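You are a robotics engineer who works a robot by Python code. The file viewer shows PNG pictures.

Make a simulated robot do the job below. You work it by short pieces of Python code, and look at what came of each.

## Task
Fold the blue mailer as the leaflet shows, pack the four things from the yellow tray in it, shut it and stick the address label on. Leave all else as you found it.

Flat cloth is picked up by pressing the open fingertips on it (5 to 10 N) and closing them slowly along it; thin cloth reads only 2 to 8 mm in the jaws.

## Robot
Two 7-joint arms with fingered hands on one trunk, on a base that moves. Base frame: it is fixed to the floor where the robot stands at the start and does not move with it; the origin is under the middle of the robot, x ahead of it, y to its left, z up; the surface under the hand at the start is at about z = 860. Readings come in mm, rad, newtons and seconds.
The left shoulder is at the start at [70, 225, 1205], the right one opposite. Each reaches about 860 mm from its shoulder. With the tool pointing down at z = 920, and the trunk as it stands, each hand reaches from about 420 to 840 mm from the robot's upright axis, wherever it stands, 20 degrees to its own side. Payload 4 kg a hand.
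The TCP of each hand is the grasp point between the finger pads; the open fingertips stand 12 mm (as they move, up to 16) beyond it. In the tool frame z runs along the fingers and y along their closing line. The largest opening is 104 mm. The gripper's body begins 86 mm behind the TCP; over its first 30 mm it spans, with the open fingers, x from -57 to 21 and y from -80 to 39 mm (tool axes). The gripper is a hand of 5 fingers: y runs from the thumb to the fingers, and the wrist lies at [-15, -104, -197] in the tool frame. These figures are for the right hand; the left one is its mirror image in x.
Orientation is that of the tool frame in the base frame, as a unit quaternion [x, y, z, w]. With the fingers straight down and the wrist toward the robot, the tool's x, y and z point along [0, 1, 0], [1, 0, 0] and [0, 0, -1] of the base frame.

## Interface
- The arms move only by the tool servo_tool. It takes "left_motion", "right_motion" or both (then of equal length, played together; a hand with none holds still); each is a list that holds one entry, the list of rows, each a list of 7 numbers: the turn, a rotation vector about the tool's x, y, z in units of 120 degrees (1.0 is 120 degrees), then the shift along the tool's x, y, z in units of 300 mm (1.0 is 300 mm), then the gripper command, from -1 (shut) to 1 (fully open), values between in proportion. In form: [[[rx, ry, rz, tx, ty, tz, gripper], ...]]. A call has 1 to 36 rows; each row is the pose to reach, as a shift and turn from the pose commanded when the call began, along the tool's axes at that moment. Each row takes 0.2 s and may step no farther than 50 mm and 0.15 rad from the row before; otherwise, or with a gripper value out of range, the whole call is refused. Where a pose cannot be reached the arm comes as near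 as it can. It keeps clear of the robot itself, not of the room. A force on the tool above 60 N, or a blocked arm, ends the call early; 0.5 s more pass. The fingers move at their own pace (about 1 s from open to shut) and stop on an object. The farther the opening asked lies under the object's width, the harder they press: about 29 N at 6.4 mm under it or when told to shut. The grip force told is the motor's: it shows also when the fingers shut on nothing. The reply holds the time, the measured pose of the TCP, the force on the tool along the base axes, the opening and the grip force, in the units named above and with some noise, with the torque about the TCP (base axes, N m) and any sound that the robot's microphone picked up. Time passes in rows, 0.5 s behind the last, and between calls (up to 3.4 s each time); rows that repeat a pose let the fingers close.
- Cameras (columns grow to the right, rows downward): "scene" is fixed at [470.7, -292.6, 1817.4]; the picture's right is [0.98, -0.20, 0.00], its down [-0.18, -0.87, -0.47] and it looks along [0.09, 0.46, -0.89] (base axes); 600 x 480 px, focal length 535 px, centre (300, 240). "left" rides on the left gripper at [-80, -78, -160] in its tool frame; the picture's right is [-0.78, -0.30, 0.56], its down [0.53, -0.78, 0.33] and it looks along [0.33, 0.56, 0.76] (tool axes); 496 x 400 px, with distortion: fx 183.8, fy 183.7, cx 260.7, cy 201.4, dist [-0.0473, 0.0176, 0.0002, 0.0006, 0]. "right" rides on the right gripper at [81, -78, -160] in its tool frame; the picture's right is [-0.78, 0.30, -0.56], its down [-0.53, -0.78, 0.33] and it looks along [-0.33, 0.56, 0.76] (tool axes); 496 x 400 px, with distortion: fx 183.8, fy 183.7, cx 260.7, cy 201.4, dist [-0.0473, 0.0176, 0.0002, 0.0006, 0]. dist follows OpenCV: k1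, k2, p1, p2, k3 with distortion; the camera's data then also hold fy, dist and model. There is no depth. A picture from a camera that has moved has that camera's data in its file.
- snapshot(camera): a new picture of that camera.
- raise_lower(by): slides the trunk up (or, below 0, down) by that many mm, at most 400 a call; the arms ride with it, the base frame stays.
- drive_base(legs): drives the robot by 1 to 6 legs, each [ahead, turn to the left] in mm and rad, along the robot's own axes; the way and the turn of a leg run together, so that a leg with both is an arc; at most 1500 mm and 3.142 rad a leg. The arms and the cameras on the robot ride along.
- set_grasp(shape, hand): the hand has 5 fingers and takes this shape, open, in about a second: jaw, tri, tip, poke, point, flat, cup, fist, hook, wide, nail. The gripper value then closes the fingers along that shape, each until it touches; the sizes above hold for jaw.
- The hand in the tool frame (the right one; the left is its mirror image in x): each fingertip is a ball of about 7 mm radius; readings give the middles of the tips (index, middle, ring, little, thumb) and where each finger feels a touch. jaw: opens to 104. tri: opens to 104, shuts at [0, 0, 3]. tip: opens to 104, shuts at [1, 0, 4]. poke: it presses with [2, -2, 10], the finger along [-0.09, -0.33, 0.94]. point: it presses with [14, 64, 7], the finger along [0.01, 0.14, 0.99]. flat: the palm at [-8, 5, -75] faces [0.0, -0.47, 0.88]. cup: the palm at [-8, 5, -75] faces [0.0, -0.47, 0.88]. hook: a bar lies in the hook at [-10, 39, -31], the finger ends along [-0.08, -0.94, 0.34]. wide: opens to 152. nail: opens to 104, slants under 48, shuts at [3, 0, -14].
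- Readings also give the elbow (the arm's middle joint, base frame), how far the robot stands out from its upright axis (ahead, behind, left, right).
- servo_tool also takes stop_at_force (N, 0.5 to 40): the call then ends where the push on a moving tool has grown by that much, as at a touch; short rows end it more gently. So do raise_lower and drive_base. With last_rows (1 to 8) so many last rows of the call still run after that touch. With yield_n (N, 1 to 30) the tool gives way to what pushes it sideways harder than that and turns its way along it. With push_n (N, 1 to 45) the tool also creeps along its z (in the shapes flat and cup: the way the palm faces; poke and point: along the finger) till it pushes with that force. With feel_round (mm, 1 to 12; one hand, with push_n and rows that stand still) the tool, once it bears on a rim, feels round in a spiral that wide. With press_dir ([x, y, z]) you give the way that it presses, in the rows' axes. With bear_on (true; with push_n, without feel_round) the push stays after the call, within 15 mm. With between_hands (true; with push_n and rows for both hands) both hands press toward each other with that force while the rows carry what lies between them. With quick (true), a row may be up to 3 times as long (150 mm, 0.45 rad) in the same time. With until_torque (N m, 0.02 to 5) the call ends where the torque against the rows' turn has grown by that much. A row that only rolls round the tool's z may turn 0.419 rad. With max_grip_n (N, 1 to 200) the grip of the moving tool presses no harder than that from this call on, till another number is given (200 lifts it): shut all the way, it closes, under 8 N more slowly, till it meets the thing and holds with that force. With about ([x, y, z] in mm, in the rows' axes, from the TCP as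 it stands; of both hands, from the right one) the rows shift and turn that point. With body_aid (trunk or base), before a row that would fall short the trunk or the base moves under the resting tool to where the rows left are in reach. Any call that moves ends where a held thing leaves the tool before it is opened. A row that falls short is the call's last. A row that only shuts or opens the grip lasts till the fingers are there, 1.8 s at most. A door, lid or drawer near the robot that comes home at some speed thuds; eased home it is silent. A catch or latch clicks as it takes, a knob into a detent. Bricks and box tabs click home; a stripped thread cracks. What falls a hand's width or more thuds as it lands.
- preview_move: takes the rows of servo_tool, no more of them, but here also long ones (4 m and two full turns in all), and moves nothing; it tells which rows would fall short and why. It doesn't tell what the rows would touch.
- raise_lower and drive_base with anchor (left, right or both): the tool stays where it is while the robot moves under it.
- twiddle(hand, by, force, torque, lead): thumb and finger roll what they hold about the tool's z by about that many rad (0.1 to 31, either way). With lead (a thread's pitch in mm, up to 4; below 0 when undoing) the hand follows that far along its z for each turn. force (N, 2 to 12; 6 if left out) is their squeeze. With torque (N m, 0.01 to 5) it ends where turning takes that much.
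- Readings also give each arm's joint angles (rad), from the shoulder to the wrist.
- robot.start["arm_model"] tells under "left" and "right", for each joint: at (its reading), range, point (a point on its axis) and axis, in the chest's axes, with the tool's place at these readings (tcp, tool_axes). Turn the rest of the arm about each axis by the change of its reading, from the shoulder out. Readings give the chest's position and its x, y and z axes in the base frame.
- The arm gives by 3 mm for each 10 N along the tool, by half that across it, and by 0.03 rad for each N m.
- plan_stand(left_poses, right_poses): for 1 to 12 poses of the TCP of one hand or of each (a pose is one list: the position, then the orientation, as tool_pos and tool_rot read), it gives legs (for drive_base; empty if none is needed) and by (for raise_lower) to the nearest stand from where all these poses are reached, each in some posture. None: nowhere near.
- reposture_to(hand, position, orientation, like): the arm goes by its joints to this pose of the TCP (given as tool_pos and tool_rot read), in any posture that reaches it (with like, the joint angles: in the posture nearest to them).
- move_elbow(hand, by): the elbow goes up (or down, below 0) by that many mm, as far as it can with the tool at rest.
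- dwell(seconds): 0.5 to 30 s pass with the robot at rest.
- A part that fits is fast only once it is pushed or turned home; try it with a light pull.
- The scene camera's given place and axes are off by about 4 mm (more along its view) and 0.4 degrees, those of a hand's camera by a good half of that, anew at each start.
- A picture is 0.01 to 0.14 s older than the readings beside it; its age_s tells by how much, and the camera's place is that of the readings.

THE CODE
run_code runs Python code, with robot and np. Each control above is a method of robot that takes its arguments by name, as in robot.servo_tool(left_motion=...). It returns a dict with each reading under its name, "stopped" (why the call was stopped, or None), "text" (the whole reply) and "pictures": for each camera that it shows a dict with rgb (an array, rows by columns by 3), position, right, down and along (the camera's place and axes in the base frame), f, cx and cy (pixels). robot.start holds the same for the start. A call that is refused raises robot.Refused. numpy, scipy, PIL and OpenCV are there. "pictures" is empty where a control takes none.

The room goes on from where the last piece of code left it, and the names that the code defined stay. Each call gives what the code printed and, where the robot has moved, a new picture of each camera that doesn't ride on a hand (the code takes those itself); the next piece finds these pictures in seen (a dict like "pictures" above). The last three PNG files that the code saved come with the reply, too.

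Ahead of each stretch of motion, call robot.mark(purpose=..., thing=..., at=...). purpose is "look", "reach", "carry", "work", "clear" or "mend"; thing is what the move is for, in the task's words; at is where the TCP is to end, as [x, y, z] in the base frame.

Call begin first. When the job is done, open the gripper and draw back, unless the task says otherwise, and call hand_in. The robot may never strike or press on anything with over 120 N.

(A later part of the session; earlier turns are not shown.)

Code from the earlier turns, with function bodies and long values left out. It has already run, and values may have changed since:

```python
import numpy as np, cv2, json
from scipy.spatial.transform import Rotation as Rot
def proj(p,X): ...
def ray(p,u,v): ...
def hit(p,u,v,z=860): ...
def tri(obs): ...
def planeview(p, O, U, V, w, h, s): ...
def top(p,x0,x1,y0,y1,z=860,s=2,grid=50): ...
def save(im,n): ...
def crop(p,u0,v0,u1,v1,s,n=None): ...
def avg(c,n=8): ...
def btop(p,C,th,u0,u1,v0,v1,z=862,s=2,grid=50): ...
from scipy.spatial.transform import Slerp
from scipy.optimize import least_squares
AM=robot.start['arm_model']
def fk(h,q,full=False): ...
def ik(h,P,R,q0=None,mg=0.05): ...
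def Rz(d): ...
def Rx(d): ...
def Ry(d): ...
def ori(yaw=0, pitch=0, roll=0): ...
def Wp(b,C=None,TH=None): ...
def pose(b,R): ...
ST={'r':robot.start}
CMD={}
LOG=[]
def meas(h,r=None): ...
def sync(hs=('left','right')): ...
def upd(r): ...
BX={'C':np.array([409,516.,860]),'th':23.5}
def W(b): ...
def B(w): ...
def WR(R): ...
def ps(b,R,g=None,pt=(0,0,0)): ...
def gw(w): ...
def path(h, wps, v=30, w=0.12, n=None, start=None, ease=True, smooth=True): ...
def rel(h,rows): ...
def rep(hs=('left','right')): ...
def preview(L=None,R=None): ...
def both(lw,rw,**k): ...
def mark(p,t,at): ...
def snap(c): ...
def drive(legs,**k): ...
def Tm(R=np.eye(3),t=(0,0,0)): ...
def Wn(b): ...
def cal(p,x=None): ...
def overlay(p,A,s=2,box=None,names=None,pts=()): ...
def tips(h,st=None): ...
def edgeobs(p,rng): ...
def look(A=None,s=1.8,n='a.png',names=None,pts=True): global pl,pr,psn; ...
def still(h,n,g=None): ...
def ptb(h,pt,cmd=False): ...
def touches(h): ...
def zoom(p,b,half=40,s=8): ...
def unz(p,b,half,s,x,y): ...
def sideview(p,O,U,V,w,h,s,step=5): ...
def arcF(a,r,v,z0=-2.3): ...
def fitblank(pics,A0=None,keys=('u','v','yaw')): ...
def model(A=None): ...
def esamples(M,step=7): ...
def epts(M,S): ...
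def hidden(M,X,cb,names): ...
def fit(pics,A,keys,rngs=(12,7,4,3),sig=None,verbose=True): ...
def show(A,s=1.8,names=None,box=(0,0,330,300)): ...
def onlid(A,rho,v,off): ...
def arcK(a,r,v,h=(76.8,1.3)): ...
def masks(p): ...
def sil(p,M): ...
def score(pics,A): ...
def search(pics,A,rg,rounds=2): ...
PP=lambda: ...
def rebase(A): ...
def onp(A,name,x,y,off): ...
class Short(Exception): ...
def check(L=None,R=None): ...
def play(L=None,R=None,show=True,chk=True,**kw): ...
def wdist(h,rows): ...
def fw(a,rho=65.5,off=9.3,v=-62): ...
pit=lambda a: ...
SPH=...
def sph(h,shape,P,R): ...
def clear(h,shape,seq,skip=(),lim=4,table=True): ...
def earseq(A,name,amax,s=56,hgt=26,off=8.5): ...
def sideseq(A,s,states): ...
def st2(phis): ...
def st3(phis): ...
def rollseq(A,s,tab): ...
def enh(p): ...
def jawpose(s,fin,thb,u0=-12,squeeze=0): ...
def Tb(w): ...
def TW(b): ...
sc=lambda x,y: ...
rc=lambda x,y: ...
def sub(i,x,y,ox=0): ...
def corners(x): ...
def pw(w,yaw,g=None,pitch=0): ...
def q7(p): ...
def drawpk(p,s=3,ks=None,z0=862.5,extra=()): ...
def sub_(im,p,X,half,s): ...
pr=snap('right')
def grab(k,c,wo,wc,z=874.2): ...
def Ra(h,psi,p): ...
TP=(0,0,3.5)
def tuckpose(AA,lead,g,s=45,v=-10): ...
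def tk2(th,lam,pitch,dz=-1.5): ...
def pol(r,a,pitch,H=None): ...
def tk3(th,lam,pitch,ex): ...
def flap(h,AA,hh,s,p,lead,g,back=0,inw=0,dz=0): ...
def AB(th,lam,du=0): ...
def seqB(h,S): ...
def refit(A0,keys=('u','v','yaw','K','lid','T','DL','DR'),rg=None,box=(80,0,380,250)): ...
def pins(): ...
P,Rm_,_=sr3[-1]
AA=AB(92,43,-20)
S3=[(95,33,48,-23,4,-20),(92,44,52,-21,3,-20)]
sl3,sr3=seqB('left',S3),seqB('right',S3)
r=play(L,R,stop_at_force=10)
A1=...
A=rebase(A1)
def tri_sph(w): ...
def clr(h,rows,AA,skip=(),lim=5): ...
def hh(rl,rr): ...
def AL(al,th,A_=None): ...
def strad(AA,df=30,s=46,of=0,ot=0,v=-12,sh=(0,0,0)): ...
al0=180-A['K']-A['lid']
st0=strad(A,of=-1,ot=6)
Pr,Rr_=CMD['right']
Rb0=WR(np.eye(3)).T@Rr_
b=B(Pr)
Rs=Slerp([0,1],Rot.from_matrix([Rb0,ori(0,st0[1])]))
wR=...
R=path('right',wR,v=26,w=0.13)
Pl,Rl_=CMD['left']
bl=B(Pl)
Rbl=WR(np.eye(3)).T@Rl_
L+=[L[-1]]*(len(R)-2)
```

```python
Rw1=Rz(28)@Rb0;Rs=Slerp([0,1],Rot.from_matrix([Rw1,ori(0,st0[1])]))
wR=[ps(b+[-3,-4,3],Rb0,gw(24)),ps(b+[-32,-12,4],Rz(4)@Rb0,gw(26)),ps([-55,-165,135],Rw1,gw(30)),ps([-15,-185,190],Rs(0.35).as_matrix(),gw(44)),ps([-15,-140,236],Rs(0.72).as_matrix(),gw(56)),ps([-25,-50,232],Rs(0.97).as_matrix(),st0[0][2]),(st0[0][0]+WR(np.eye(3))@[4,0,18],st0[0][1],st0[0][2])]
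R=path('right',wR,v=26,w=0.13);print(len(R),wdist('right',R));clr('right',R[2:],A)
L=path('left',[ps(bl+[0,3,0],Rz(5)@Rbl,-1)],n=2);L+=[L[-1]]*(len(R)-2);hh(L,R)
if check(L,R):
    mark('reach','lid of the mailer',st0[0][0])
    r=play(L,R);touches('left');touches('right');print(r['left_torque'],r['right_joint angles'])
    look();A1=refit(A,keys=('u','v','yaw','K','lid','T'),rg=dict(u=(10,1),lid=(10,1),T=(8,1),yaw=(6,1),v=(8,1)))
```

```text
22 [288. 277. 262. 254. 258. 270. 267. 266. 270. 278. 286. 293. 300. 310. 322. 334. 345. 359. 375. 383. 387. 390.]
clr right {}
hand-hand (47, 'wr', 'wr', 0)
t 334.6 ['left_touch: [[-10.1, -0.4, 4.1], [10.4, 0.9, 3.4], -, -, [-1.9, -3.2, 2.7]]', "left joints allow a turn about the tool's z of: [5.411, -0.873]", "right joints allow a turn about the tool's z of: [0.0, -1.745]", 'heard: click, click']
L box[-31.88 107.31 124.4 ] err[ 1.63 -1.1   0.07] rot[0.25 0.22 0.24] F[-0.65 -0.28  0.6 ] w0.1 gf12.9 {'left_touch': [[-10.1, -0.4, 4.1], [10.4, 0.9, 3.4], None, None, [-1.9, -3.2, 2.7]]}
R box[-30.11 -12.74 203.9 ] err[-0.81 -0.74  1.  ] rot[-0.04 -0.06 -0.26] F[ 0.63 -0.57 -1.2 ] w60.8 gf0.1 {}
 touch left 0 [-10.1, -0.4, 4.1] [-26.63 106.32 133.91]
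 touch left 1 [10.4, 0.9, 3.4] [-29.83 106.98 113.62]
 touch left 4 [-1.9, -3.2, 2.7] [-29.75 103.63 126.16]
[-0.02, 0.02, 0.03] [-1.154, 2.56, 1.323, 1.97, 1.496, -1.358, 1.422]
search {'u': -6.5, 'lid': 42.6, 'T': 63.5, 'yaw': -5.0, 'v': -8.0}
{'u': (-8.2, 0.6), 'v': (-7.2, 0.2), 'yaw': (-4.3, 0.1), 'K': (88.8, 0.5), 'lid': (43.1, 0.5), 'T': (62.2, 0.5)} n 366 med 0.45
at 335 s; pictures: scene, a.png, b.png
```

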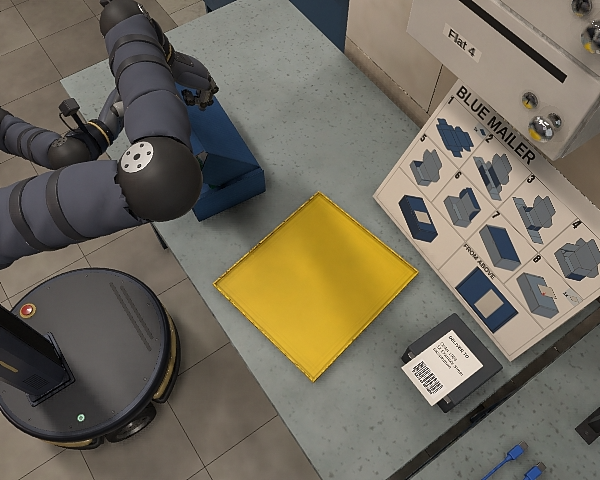

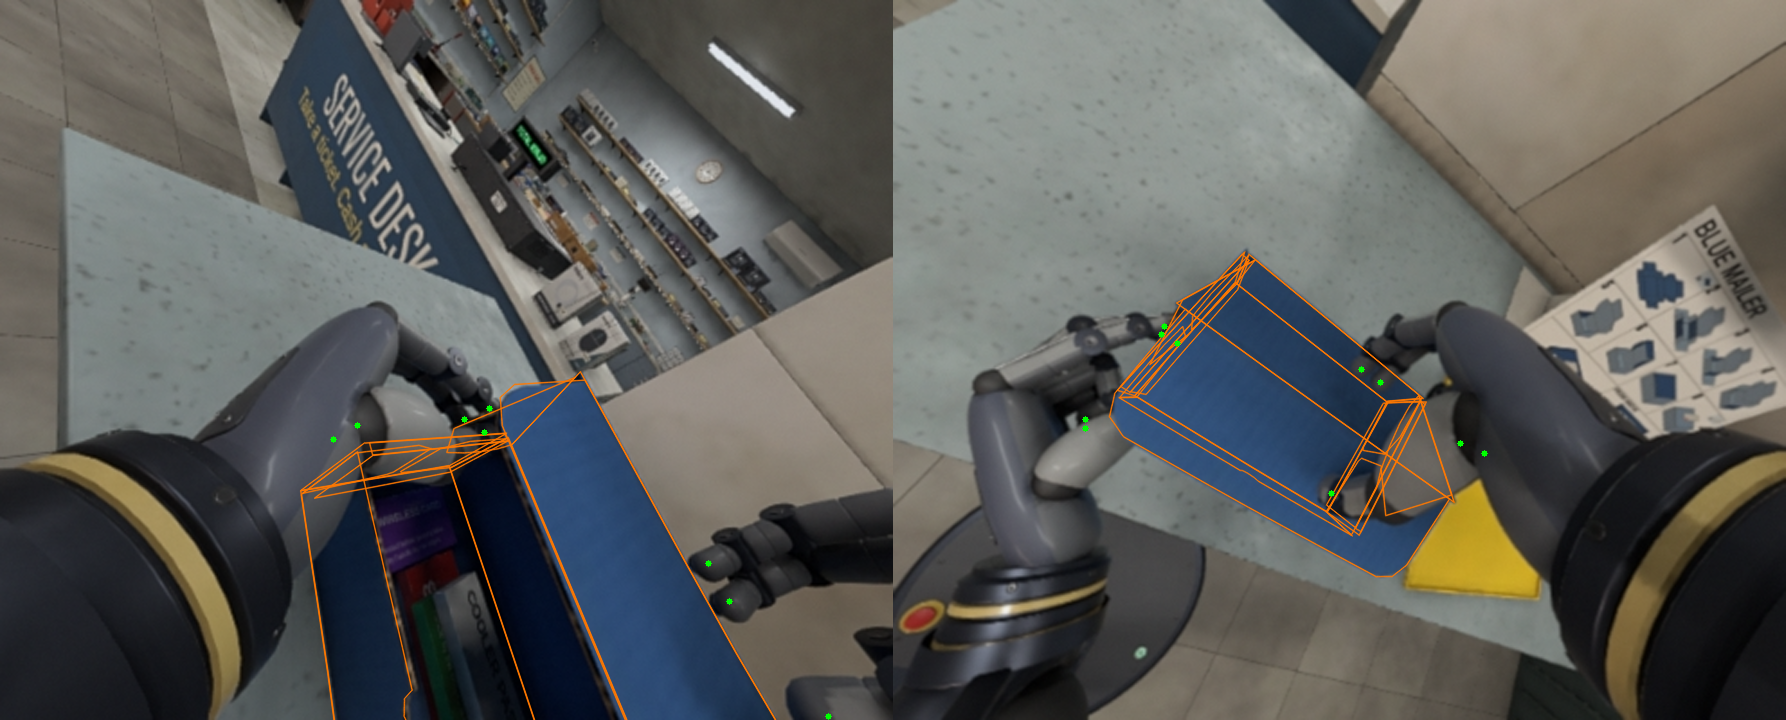

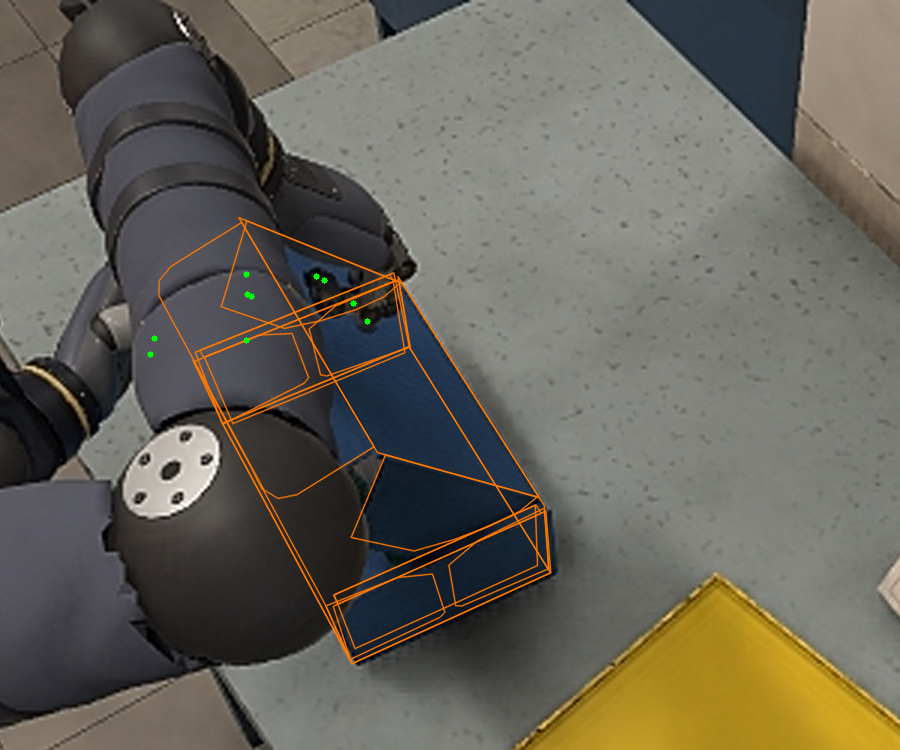

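```python
A=rebase(A1);print(BX,Tb(BX['C']))
al0=180-A['K']-A['lid']
st0=strad(A,of=-1.5,ot=5,v=-8)
CS=[(42,74,46),(36,90,46),(31,106,46),(25,107,43),(19,104,37)]
sq=[strad(AL(al,th),s=s,v=-8) for al,th,s in CS]
for x in sq: print(B(x[0][0]).round(),x[1:])
R=path('right',[st0[0]]+[x[0] for x in sq]+[ps([-65,-8,90],ori(0,15),gw(60))],v=10,w=0.1);print(wdist('right',R),check(None,R))
q=ST['r']['right_joint angles'];print(B(ST['r']['right_elbow']))
# blocker
bk=ps([76.8+1.25+11.5+1,0,64],ori(-83,0,-6),gw(60))
print(wdist('left',[bk]));clr('left',[bk],A,lim=8)
```

```text
{'C': array([418.4 , 428.15, 860.  ]), 'th': 17.35350685399025} [-26.1 -87.4   0. ]
[-41.  -8. 166.] (np.float64(2.8), np.float64(57.3))
[-46.  -8. 148.] (np.float64(18.8), np.float64(52.4))
[-47.  -8. 133.] (np.float64(34.2), np.float64(46.3))
[-51.  -8. 121.] (np.float64(38.9), np.float64(43.6))
[-55.  -8. 111.] (np.float64(38.8), np.float64(40.5))
PREVIEW: ['right hand would fall short: row 5, 6, 7, 8, 9, 10, 11, 12, 13, 14, 15, 16, 17, 18, 19 (row 5: joint 1, 2 at its end (1 is at the shoulder); short by 4.0 mm and 0.052 rad; another posture of the arm reaches the last pose; with body_aid the robot looks for a place from which the rows are in reach)']
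[387. 383. 378. 354. 333. 313. 296. 281. 271. 265. 264. 266. 271. 273. 270. 269. 271. 275. 277.] False
[-134.11 -325.57  458.  ]
[600.]
clr left {('iT', 'K'): (-0.5, 0), ('iN', 'K'): (3.5, 0), ('iD', 'K'): (0.8, 0), ('tT', 'K'): (-0.5, 0), ('tN', 'K'): (0.4, 0), ('tI', 'K'): (-0.6, 0), ('iD', 'lid'): (0.8, 0), ('tI', 'lid'): (-0.6, 0)}
at 335 s; pictures: scene
```

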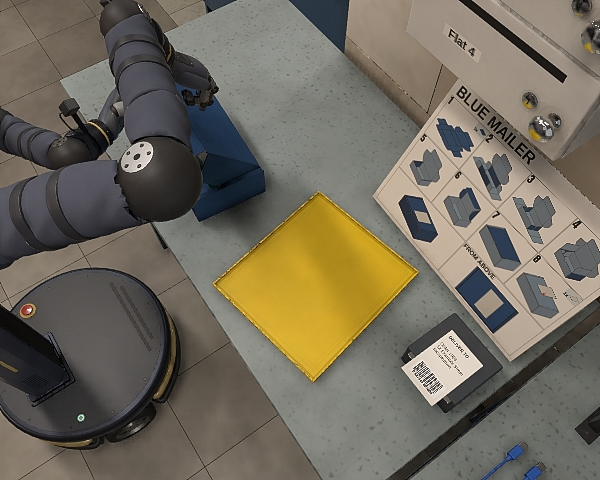

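```python
def chest():
    r=ST['r'];return np.array(r['chest position']),np.array(r['chest axes']).T
def sweep(h,q0,steps=40,dz=-10):
    c,Rc=chest();P,R=fk(h,q0);q=np.array(q0,float);z=fk(h,q,True)[2][3][2];rg=np.array(AM[h]['range'])
    for i in range(steps):
        z+=dz;qq=q.copy()
        def f(x):
            p,r,pts=fk(h,x,True);return np.r_[p-P,200*Rot.from_matrix(r.T@R).as_rotvec(),pts[3][2]-z,0.2*(x-qq)]
        s=least_squares(f,np.clip(q,rg[:,0]+1e-3,rg[:,1]-1e-3),bounds=(rg[:,0],rg[:,1]));q=s.x
        if i%3==0: print(i,q.round(2),B(c+Rc@fk(h,q,True)[2][3]).round(),np.linalg.norm(s.fun[:7]).round(1))
sweep('right',ST['r']['right_joint angles'],31)
```

```text
0 [-1.15  2.55  1.32  1.98  1.49 -1.34  1.42] [-137. -334.  457.] 10.0
3 [-1.15  2.5   1.32  2.01  1.48 -1.31  1.41] [-143. -348.  454.] 38.4
6 [-1.15  2.44  1.31  2.05  1.47 -1.27  1.4 ] [-151. -364.  449.] 66.4
9 [-1.15  2.38  1.3   2.09  1.45 -1.22  1.39] [-161. -381.  444.] 94.1
12 [-1.15  2.31  1.29  2.14  1.42 -1.17  1.38] [-173. -401.  437.] 121.4
15 [-1.15  2.23  1.28  2.19  1.39 -1.11  1.37] [-190. -421.  429.] 148.3
18 [-1.15  2.13  1.27  2.25  1.35 -1.04  1.35] [-210. -443.  419.] 174.5
21 [-1.15  2.03  1.24  2.31  1.31 -0.98  1.33] [-234. -464.  406.] 200.1
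24 [-1.15  1.91  1.22  2.38  1.25 -0.91  1.31] [-264. -485.  391.] 225.0
27 [-1.15  1.77  1.18  2.45  1.18 -0.84  1.28] [-300. -503.  374.] 249.1
30 [-1.15  1.64  1.14  2.51  1.12 -0.78  1.24] [-339. -516.  355.] 272.2
at 335 s; pictures: none, as the robot has not moved
```

```python
def strad2(AA,yaw,df=30,s=46,of=0,ot=0,vt=-35,sh=(0,0,0)):
    F=onp(AA,'lid',0,149.7-df,8.25+of);Tb_=onp(AA,'T',0,s,8.25+ot)
    Tb_[1]=vt;F[1]=vt+(F[0]-Tb_[0])*np.tan(np.radians(yaw));d=F-Tb_;w=np.linalg.norm(d)-14
    pitch=np.degrees(np.arcsin(d[2]/np.linalg.norm(d)));m=(F+Tb_)/2+sh
    return ps(m,ori(yaw,pitch),gw(w),TP),round(pitch,1),round(w,1)
for yaw,vt in [(0,-40),(10,-45),(20,-45),(28,-50),(35,-50)]:
    s0=strad2(A,yaw,of=-1.5,ot=5,vt=vt);sq=[strad2(AL(al,th),yaw,s=s,vt=vt) for al,th,s in CS]
    R=path('right',[s0[0]]+[x[0] for x in sq]+[ps([-65,vt+15,90],ori(yaw,15),gw(60))],v=10,w=0.1);print(yaw,vt,[x[1:] for x in sq][2],wdist('right',R).min(),check(None,R))
print([ (l['time_s'],l['right_joint angles']) for l in LOG[-5:]])
c,Rc=chest();print(B(c+Rc@[70,225,0]),B(c+Rc@[70,-225,0]))
```

```text
PREVIEW: ['right hand would fall short: row 11, 12, 13, 14, 15, 16, 17, 18, 19, 20, 21 (row 11: joint 1, 2 at its end (1 is at the shoulder); short by 6.0 mm and 0.087 rad; another posture of the arm reaches the last pose; with body_aid the robot looks for a place from which the rows are in reach)']
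0 -40 (np.float64(34.2), np.float64(46.3)) 244.0 False
PREVIEW: ['right hand would fall short: row 12, 13, 14, 15, 16, 17, 18, 19, 20, 21 (row 12: joint 1, 2, 4 at its end (1 is at the shoulder); short by 3.0 mm and 0.052 rad; another posture of the arm reaches the last pose; with body_aid the robot looks for a place from which the rows are in reach)']
10 -45 (np.float64(33.8), np.float64(46.9)) 231.0 False
PREVIEW: ['right hand would fall short: row 12, 13, 14, 15, 16, 17, 18 (row 12: joint 1, 4 at its end (1 is at the shoulder); short by 7.0 mm and 0.105 rad; another posture of the arm reaches the last pose; with body_aid the robot looks for a place from which the rows are in reach)']
20 -45 (np.float64(32.6), np.float64(49.0)) 230.0 False
PREVIEW: ['right hand would fall short: row 13, 14, 15 (row 13: joint 1, 4 at its end (1 is at the shoulder); short by 7.0 mm and 0.105 rad; another posture of the arm reaches the last pose; with body_aid the robot looks for a place from which the rows are in reach)']
28 -50 (np.float64(31.0), np.float64(51.9)) 235.0 False
35 -50 (np.float64(29.1), np.float64(55.7)) 245.0 True
[(322.9, [1.117, 0.942, -1.377, 2.332, 0.08, -1.648, 2.773]), (325.1, [0.894, 0.764, -1.091, 2.358, 0.119, -1.869, 2.873]), (327.2, [0.555, 0.679, -1.044, 2.409, -0.394, -1.855, 2.812]), (329.7, [0.166, 0.665, -0.949, 2.33, -0.892, -1.527, 2.871]), (334.6, [-1.154, 2.56, 1.323, 1.97, 1.496, -1.358, 1.422])]
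[-462.29  253.76  346.42] [-414.47 -193.7   346.33]
at 335 s; pictures: scene
```

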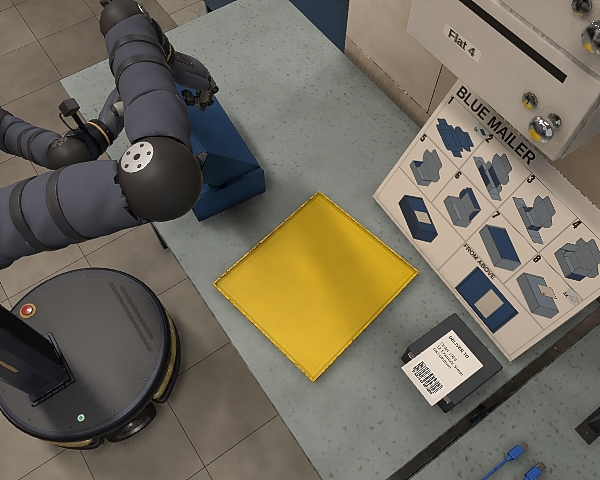

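```python
def strad3(AA,df=30,s=46,of=0,ot=0,vt=-48,dv=54,sh=(0,0,0)):
    # index ball on the lid, thumb ball on the tuck
    F=onp(AA,'lid',0,149.7-df,8.25+of);Tb_=onp(AA,'T',0,s,8.25+ot);Tb_[1]=vt;F[1]=vt+dv
    d=F-Tb_;D=np.linalg.norm(d);w=np.sqrt(D*D-81)-14
    def f(x): return ori(x[0],x[1])@[9,w+14,1.2]-d
    x=least_squares(f,[35,0]).x;Rb=ori(*x)
    return ps(Tb_+sh,Rb,gw(w),(0,-w/2-7,2.5)),x.round(1),round(w,1)
s0=strad3(A,of=-1.5,ot=5);sq=[strad3(AL(al,th),s=s) for al,th,s in CS]
for x in [s0]+sq: print(B(x[0][0]).round(),x[1:])
fin=ps([-62,-25,90],ori(45,15),gw(75))
R=path('right',[s0[0]]+[x[0] for x in sq]+[fin],v=10,w=0.1);print(wdist('right',R),check(None,R))
for (al,th,s),x in zip(CS,sq): clr('right',[x[0]],AL(al,th),lim=3)
bk=ps([76.8+1.6+1.25+11.5+1,-18,62],ori(-84,10,-5),gw(70))
print(wdist('left',[bk]),B(bk[0]+bk[1]@[-80,-78,-160]));clr('left',[bk],A,lim=6)
hh([bk]*6,[s0[0]]+[x[0] for x in sq]);hh([CMD['left']+(-1,)],[s0[0]])
```

```text
[-30. -25. 185.] (array([ 30.8, -11.5]), np.float64(78.3))
[-38. -25. 166.] (array([31.4,  3. ]), np.float64(75.0))
[-43. -25. 148.] (array([34.4, 15.4]), np.float64(71.1))
[-43. -25. 133.] (array([40.3, 25.8]), np.float64(66.4))
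[-47. -25. 121.] (array([42.9, 28.4]), np.float64(64.5))
[-51. -25. 111.] (array([44.3, 27.5]), np.float64(62.2))
[387. 382. 376. 371. 366. 352. 327. 304. 286. 271. 262. 260. 262. 265. 268. 271. 275. 277.] True
clr right {('iT', 'lid'): (0.0, 0), ('iN', 'lid'): (2.3, 0), ('tT', 'T'): (-0.0, 0), ('tN', 'T'): (0.5, 0)}
clr right {('iT', 'lid'): (0.0, 0), ('iN', 'lid'): (3.0, 0), ('tT', 'T'): (0.0, 0), ('tN', 'T'): (2.0, 0)}
clr right {('iT', 'lid'): (0.0, 0), ('tT', 'T'): (-0.0, 0)}
clr right {('iT', 'lid'): (0.0, 0), ('tT', 'T'): (0.0, 0)}
clr right {('iT', 'lid'): (0.0, 0), ('iN', 'lid'): (2.3, 0), ('tT', 'T'): (0.0, 0)}
[598.] [ 15.71  80.25 212.29]
clr left {('iT', 'K'): (0.9, 0), ('iN', 'K'): (5.0, 0), ('iD', 'K'): (3.5, 0), ('tT', 'K'): (1.5, 0), ('tN', 'K'): (2.8, 0), ('tI', 'K'): (-0.9, 0), ('iD', 'lid'): (3.5, 0), ('tI', 'lid'): (0.5, 0), ('tM', 'lid'): (5.4, 0)}
hand-hand (26, 'cam', 'iP', 0)
hand-hand (100, 'tN', 'iT', 0)
at 335 s; pictures: scene
```

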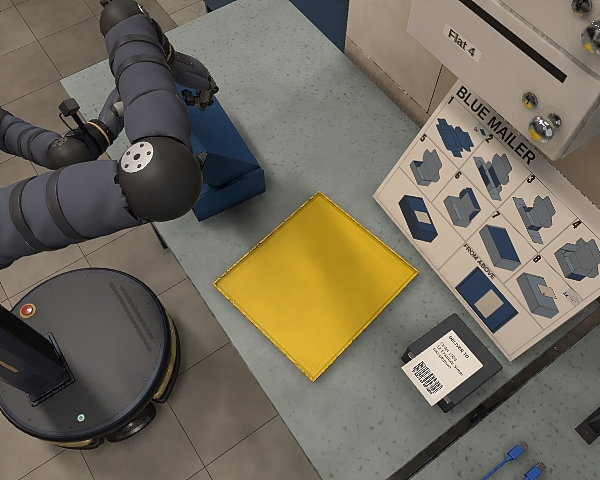

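```python
mark('reach','lid of the mailer',s0[0][0])
up=(s0[0][0]+WR(np.eye(3))@[4,0,12],s0[0][1],s0[0][2])
R=path('right',[up,s0[0]],v=8,w=0.13);clr('right',R,A,lim=2)
r=play(None,R);touches('right')
Pl,Rl_=CMD['left'];bl=B(Pl);Rbl=WR(np.eye(3)).T@Rl_
bk0=(bk[0]+WR(np.eye(3))@[10,0,0],bk[1],bk[2])
wL=[ps(bl+[-2,1,2],Rbl,gw(24)),ps(bl+[-33,6,3],Rz(-4)@Rbl,gw(26)),ps([-58,168,130],Ra('left',45,18),gw(32)),ps([5,195,140],Ra('left',0,35),gw(44)),ps([85,150,140],ori(-45,5,-28),gw(60)),ps([106,50,115],ori(-78,10,-8),gw(70)),(bk0[0]+[0,0,18],bk[1],bk[2]),bk0]
L=path('left',wL,v=28,w=0.135);print(len(L),wdist('left',L));clr('left',L[2:],A);hh(L,[R[-1]]*len(L));print(check(L,None))
```

```text
clr right {('iT', 'lid'): (-1.5, 6), ('iN', 'lid'): (-0.0, 6)}
t 336.2 ['left_touch: [[-8.3, 0.2, 3.7], [9.1, 0.5, 3.7], -, -, [-0.4, -2.7, 2.2]]', 'right_touch: [[11.6, 42.3, 9.6], -, -, -, -]', "right joints allow a turn about the tool's z of: [0.349, -1.396]"]
L box[-32.25 112.07 124.3 ] err[ 1.71 -1.29 -0.03] rot[0.25 0.22 0.24] F[-0.2  -0.98  1.4 ] w0.3 gf12.8 {'left_touch': [[-8.3, 0.2, 3.7], [9.1, 0.5, 3.7], None, None, [-0.4, -2.7, 2.2]]}
R box[-30.87 -24.35 186.4 ] err[-0.86  0.19  1.71] rot[ 0.07 -0.12 -0.22] F[-0.01  0.32  1.  ] w77.8 gf0.1 {'right_touch': [[11.6, 42.3, 9.6], None, None, None, None]}
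 touch right 0 [11.6, 42.3, 9.6] [ -2.99   5.97 168.53]
29 [363. 350. 326. 299. 280. 266. 261. 267. 281. 301. 325. 352. 382. 408. 431. 454. 477. 499. 521. 540. 551. 561. 570. 580. 588. 594. 600. 605. 608.]
clr left {}
hand-hand (26, 'cam', 'iP', 28)
True
at 336 s; pictures: scene
```

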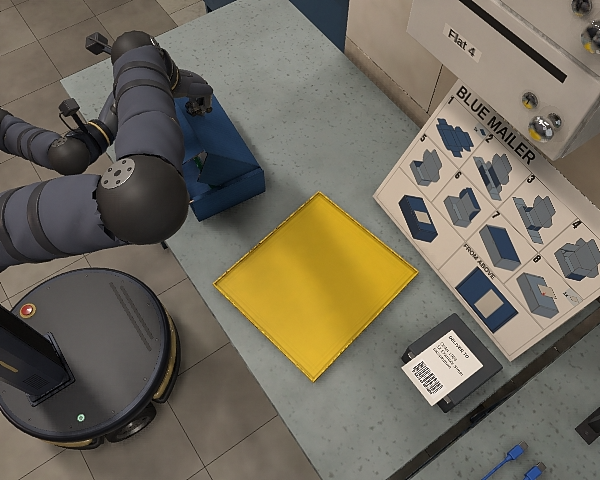

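```python
mark('reach','back wall of the mailer, to steady it',bk[0])
L=path('left',wL[:6],v=28,w=0.135)
r=play(L,None);touches('right');touches('left');print(r['left_joint angles'])
look();A1=refit(A,keys=('u','v','yaw','K','lid','T'),rg=dict(u=(8,1),lid=(8,1),T=(8,1),yaw=(4,1),v=(6,1)))
```

```text
t 342.2 ['left_touch: [-, -, -, -, [-2.3, -43.4, 2.8]]', 'right_touch: [[10.2, 49.5, 10.7], -, -, -, [1.4, -46.5, 1.3]]', "left joints allow a turn about the tool's z of: [0.349, -2.793]"]
L box[108.49  50.8  116.4 ] err[2.49 0.8  1.4 ] rot[0.43 0.11 0.22] F[2.17 7.6  1.6 ] w73.0 gf0.0 {'left_touch': [None, None, None, None, [-2.3, -43.4, 2.8]]}
R box[-31.59 -26.33 185.6 ] err[-1.58 -1.78  0.91] rot[-0.23 -0.18  0.51] F[-2.38 -6.28  1.9 ] w80.2 gf5.9 {'right_touch': [[10.2, 49.5, 10.7], None, None, None, [1.4, -46.5, 1.3]]}
 touch right 0 [10.2, 49.5, 10.7] [  3.39   5.89 165.43]
 touch right 4 [1.4, -46.5, 1.3] [-71.89 -48.28 193.36]
 touch left 4 [-2.3, -43.4, 2.8] [ 97.28  91.76 106.73]
[1.421, 0.232, -1.459, 0.925, 2.135, -1.101, -0.942]
search {'u': 12.0, 'lid': 32.1, 'T': 53.2, 'yaw': -6.0, 'v': 9.0}
{'u': (5.7, 1.2), 'v': (10.9, 0.6), 'yaw': (-11.5, 0.4), 'K': (91.9, 1.0), 'lid': (24.9, 1.2), 'T': (53.9, 2.5)} n 151 med 0.97
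at 342 s; pictures: scene, a.png, b.png
```

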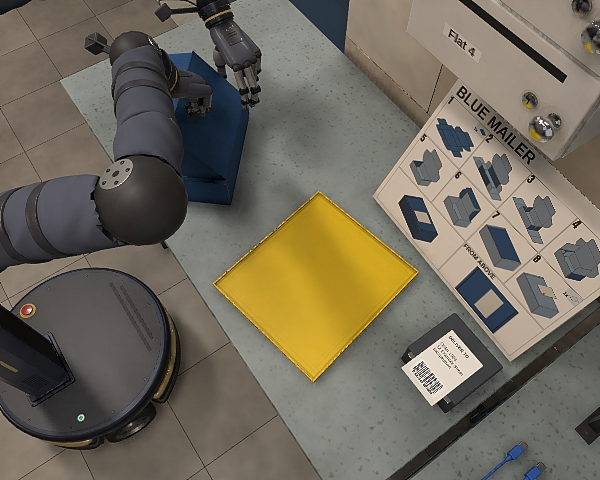

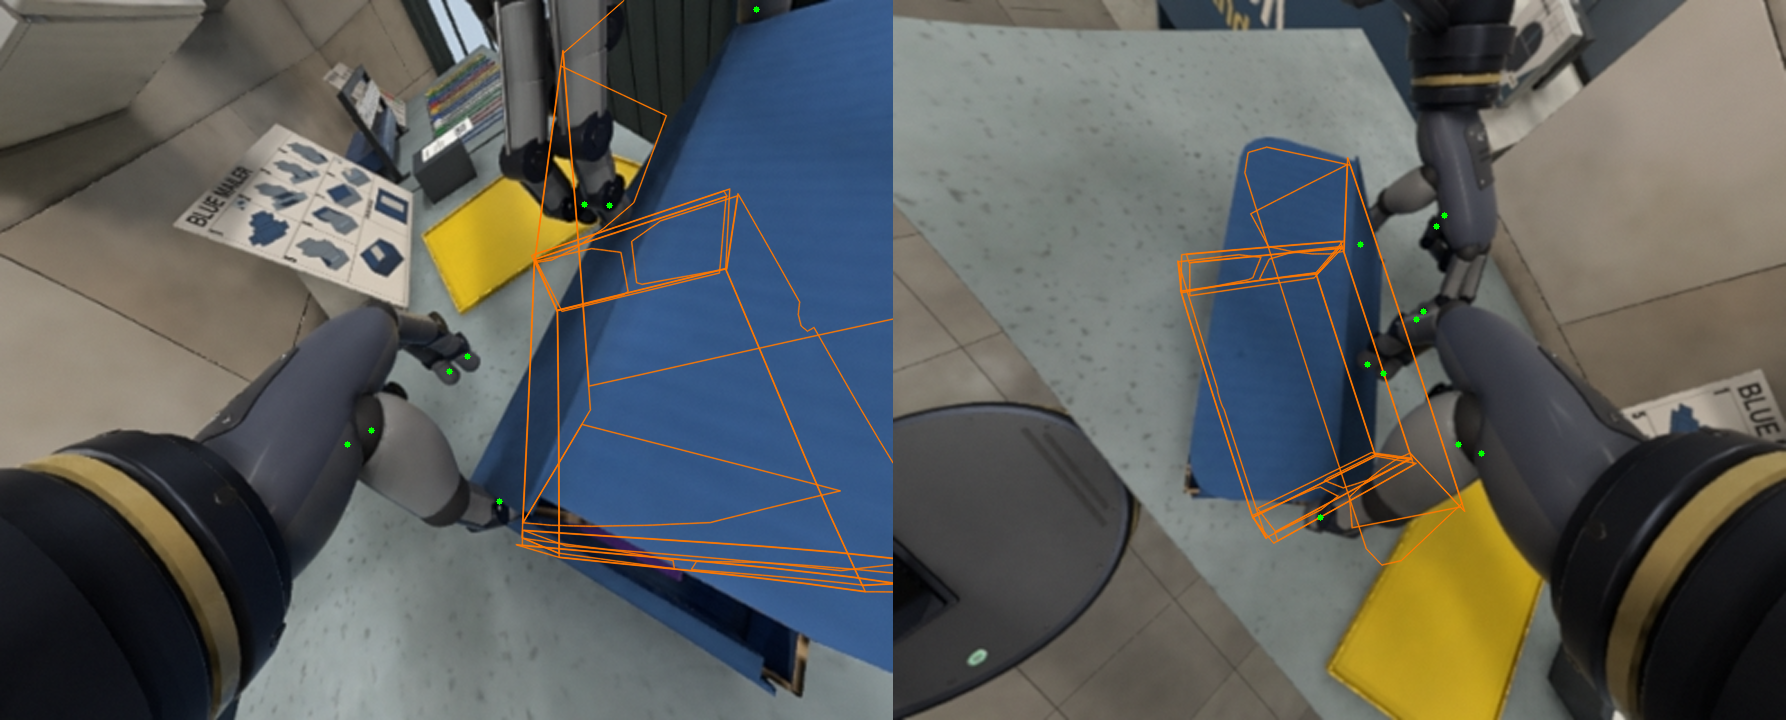

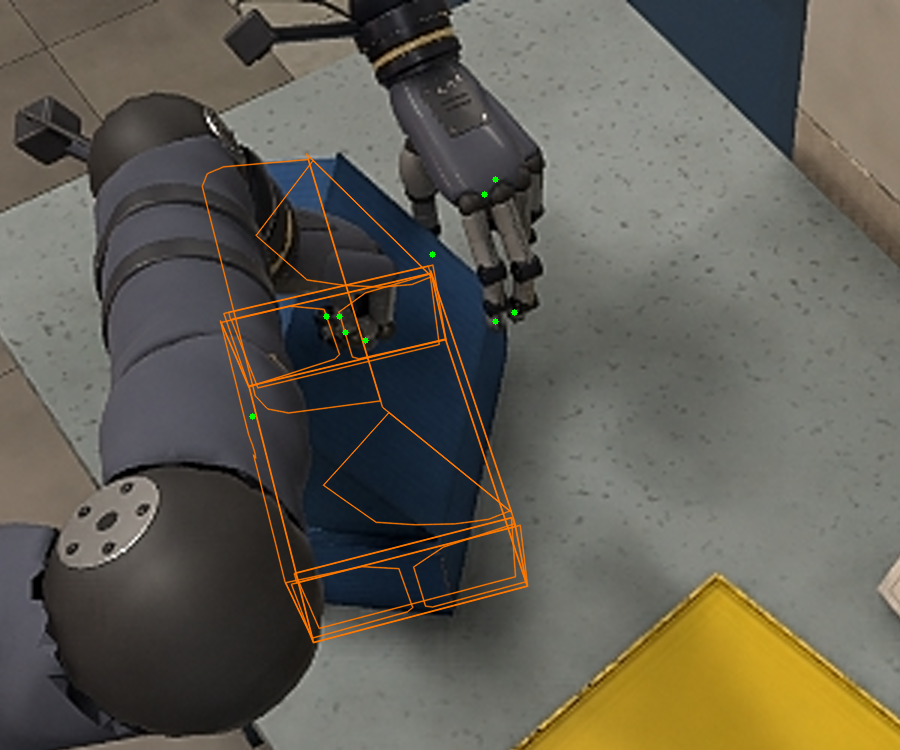

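```python
print(B(hit(cal(psn),230.7,204.3,860)),B(hit(cal(psn),248.3,111.7,938)))
best=None
for yaw in range(-56,-30,3):
    for u in range(-30,50,6):
        for v in range(-10,80,6):
            AA=dict(A,u=u,v=v,yaw=yaw)
            M=model(AA);c1=M['base'][1][1];c2=M['SL'][1][2]
            e=np.linalg.norm(c1[:2]-B(hit(cal(psn),230.7,204.3,860))[:2])+np.linalg.norm(c2[:2]-B(hit(cal(psn),248.3,111.7,938))[:2])
            if best is None or e<best[0]: best=(e,u,v,yaw)
print(best)
A1=search(PP(),dict(A,u=best[1],v=best[2],yaw=best[3]),dict(u=(8,1),v=(8,1),yaw=(4,1),lid=(14,1),T=(14,1)))
A1=fit(PP(),A1,['u','v','yaw','K','lid','T','DL'],rngs=(8,6,4,3));show(A1,box=(100,0,330,250))
save(np.hstack([cv2.resize(enh(p)['rgb'],None,fx=1.8,fy=1.8,interpolation=cv2.INTER_CUBIC) for p in (pl,pr)]),'c.png')
```

```text
[   1.8  -116.15    0.  ] [122.1   27.58  78.  ]
(np.float64(52.092274794570244), 6, 8, -41)
search {'u': 7.0, 'v': 20.0, 'yaw': -37.0, 'lid': 42.1, 'T': 58.2}
{'u': (10.7, 0.6), 'v': (25.9, 0.4), 'yaw': (-36.0, 0.1), 'K': (92.3, 0.6), 'lid': (36.9, 0.6), 'T': (59.4, 1.0), 'DL': (94.5, 0.5)} n 521 med 0.53
at 342 s; pictures: a.png, b.png, c.png
```

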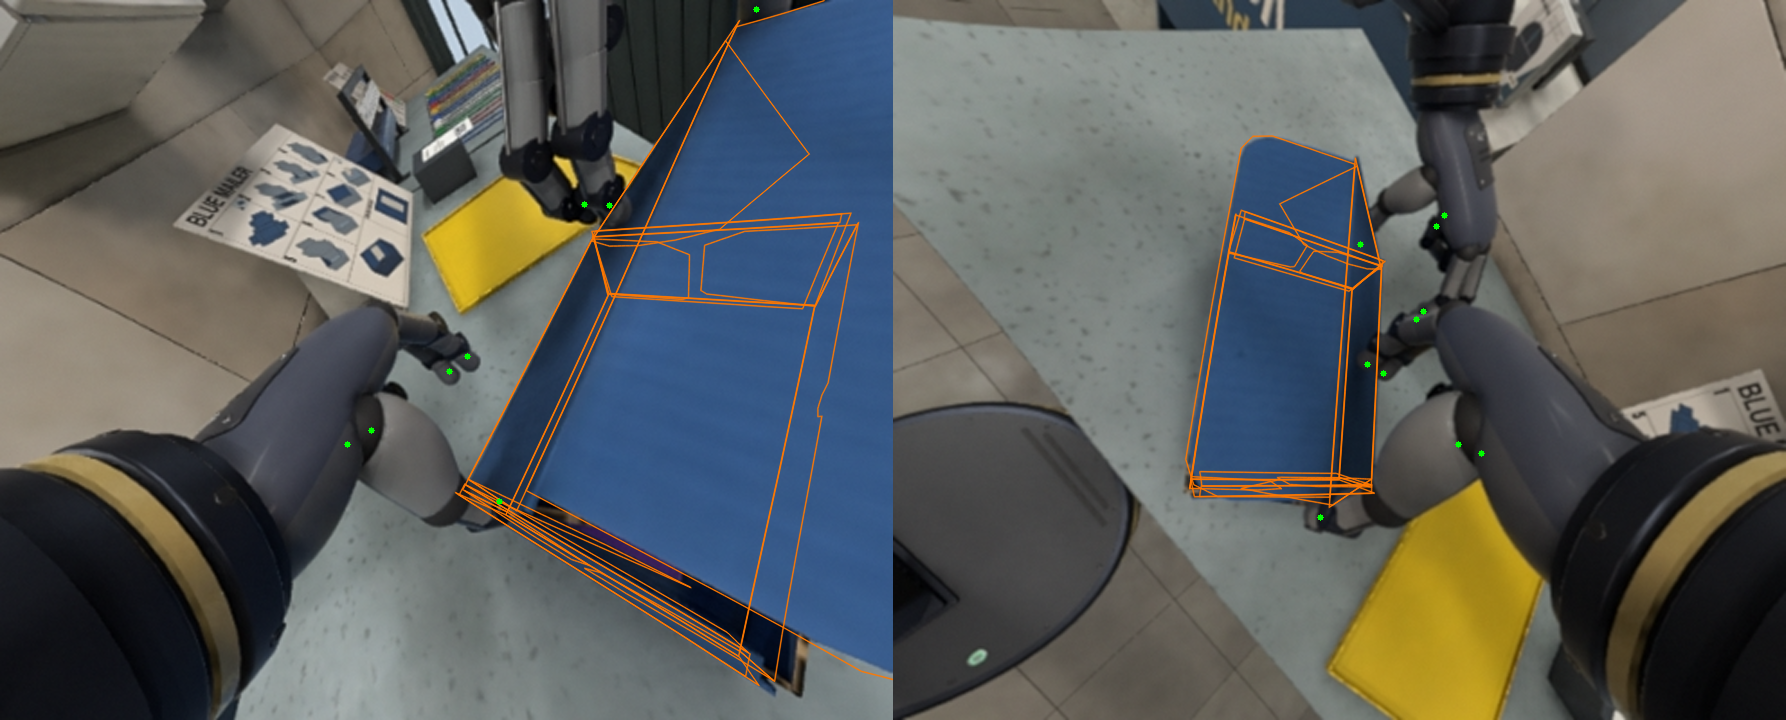

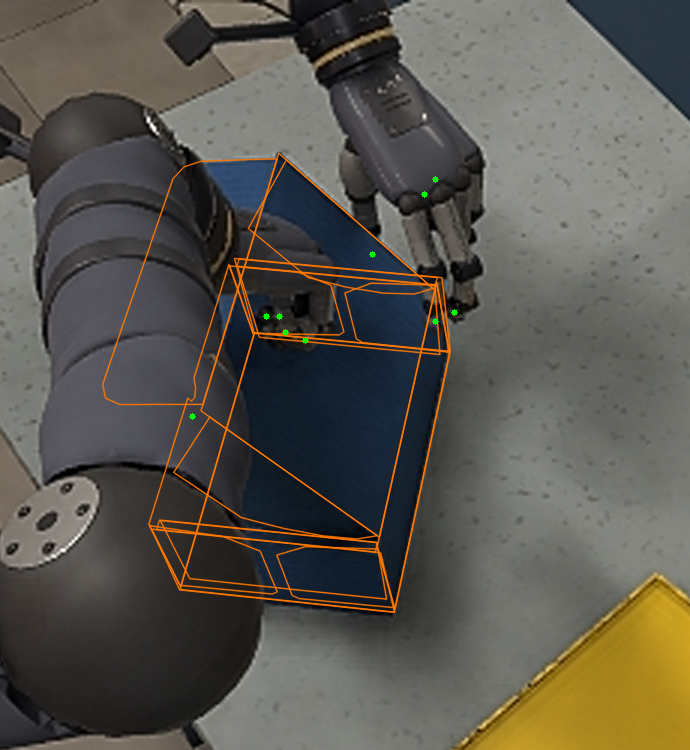

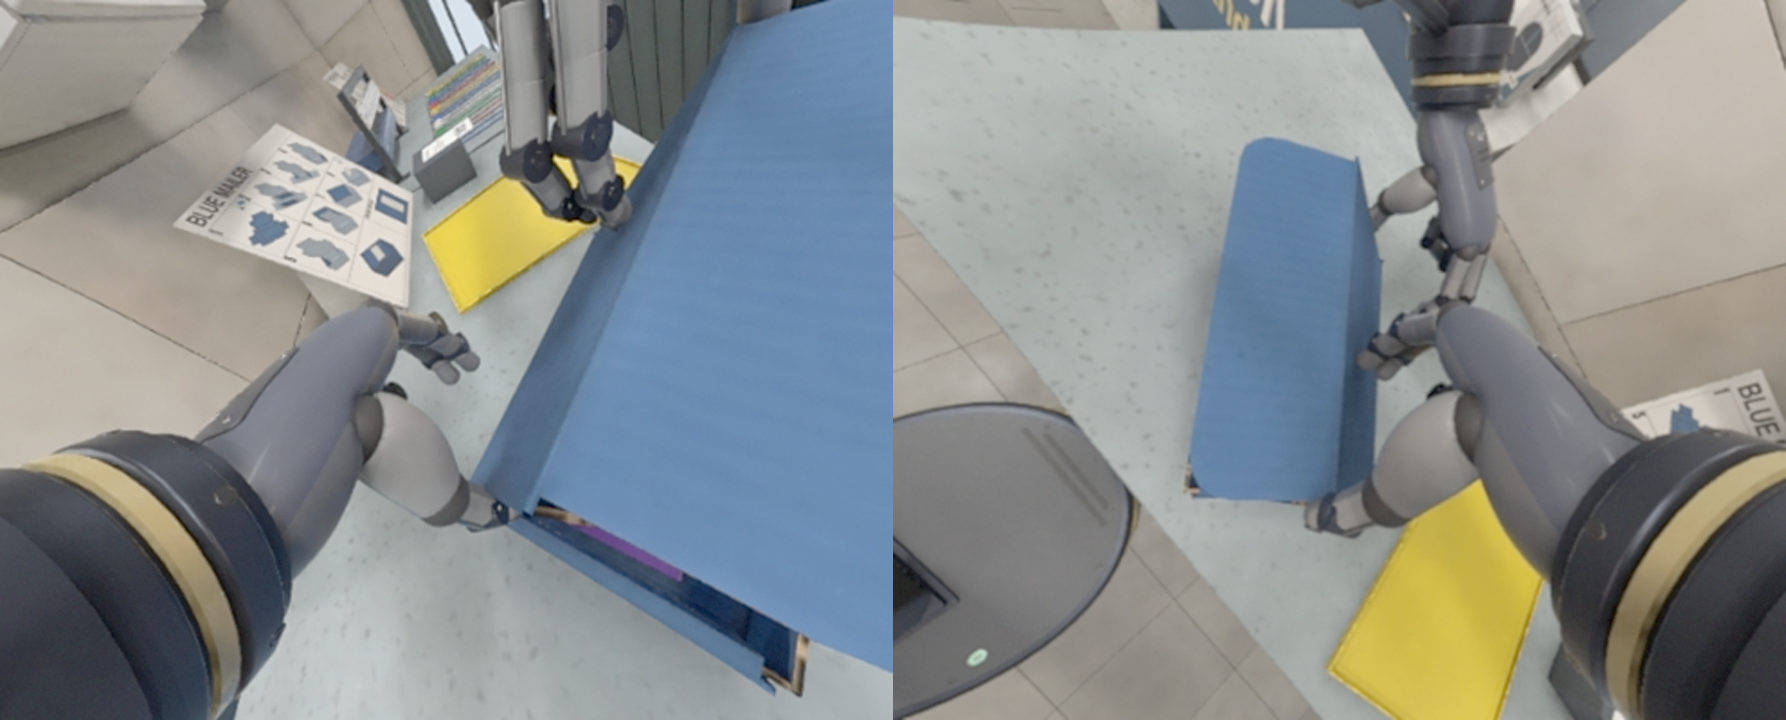

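```python
A1=fit(PP(),A1,['u','v','yaw','K','lid','T','DL','SL','F'],rngs=(8,6,4,3));show(A1,box=(100,0,330,250))
A=rebase(A1);print(BX,Tb(BX['C']));rep();print(B(tips('left')).round(),B(tips('right')).round())
c,Rc=chest();print(B(c+Rc@[70,225,0]),B(c+Rc@[70,-225,0]))
def toC(p): c,Rc=chest();return Rc.T@(p[0]-c),Rc.T@p[1]
def fkw(h,q): c,Rc=chest();P,R_,pts=fk(h,q,True);return c+Rc@P,Rc@R_,[c+Rc@x for x in pts]
def pt_(b,R_,g=None): return (TW(b),Rz(23.3)@R_,g)
qB=np.array(ST['r']['right_joint angles'])
bkR=ps([76.8+1.25+11.5+12,5,135],ori(84,10,5),gw(70));print('blocker above',Tb(bkR[0]),wdist('right',[bkR]))
qA,e=ik('right',*toC(bkR),q0=[0.9,0.7,-0.7,1.6,1.3,-1.2,0.0]);print(qA.round(2),e,Tb(fkw('right',qA)[2][3]).round())
for tb in [(-40,-250,260),(-40,-330,260),(-40,-400,250),(-20,-460,240)]:
    p=pt_(tb,ori(30,0));q,e=ik('right',*toC(p),q0=qB);tr=np.array([Tb(fkw('right',q+(qA-q)*t)[0]) for t in np.linspace(0,1,7)])
    print(tb,q.round(2),round(e,1),tr.round().tolist())
```

```text
{'u': (11.0, 0.6), 'v': (26.4, 0.5), 'yaw': (-36.0, 0.1), 'K': (92.4, 0.6), 'lid': (36.9, 0.6), 'T': (61.3, 1.0), 'DL': (88.5, 0.3), 'SL': (89.5, 0.2), 'F': (84.2, 0.6)} n 513 med 0.52
{'C': array([421.06, 456.69, 860.  ]), 'th': -18.68250796038193} [-12.38 -62.25   0.  ]
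L box[ 64.46  77.02 116.4 ] err[1.54 2.11 1.4 ] rot[0.43 0.11 0.22] F[-2.72  7.42  1.6 ] w73.0 gf0.0 {'left_touch': [None, None, None, None, [-2.3, -43.4, 2.8]]}
R box[ -3.44 -67.76 185.6 ] err[-0.23 -2.37  0.91] rot[-0.23 -0.18  0.51] F[ 1.77 -6.48  1.9 ] w80.2 gf5.9 {'right_touch': [[10.2, 49.5, 10.7], None, None, None, [1.4, -46.5, 1.3]]}
[[ 89.  41. 121.]
 [100.  53. 118.]
 [ 74. 111. 167.]
 [ 80. 122. 170.]
 [ 31. 110. 106.]] [[   9.  -25.  173.]
 [  23.  -30.  172.]
 [  20.  -75.  243.]
 [  30.  -78.  248.]
 [ -25. -114.  194.]]
[-516.3   -94.58  346.99] [-214.4  -428.28  347.08]
blocker above [  66.46 -126.46  135.  ] [447.]
[ 0.91  0.65 -0.75  1.73  1.14 -1.16  0.05] 0.0005262050581243063 [-235. -427.  194.]
(-40, -250, 260) [-0.92  1.96  1.18  2.07  1.65 -1.04  0.38] 0.0 [[-40.0, -250.0, 260.0], [-32.0, -367.0, 257.0], [-39.0, -435.0, 221.0], [-30.0, -436.0, 165.0], [4.0, -369.0, 121.0], [43.0, -256.0, 112.0], [66.0, -126.0, 135.0]]
(-40, -330, 260) [-0.92  1.79  1.2   1.97  1.73 -1.11  0.1 ] 0.0 [[-40.0, -330.0, 260.0], [-47.0, -418.0, 240.0], [-51.0, -457.0, 194.0], [-35.0, -436.0, 141.0], [3.0, -360.0, 107.0], [43.0, -248.0, 107.0], [66.0, -126.0, 135.0]]
(-40, -400, 250) [-0.94  1.68  1.2   1.85  1.79 -1.16 -0.14] 0.0 [[-40.0, -400.0, 250.0], [-56.0, -467.0, 218.0], [-60.0, -483.0, 167.0], [-39.0, -445.0, 117.0], [2.0, -359.0, 92.0], [43.0, -245.0, 100.0], [66.0, -126.0, 135.0]]
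(-20, -460, 240) [-0.99  1.69  1.2   1.64  1.87 -1.16 -0.36] 0.0 [[-20.0, -460.0, 240.0], [-52.0, -521.0, 204.0], [-64.0, -527.0, 147.0], [-44.0, -477.0, 94.0], [0.0, -379.0, 72.0], [45.0, -254.0, 89.0], [66.0, -126.0, 135.0]]
at 342 s; pictures: a.png, b.png
```

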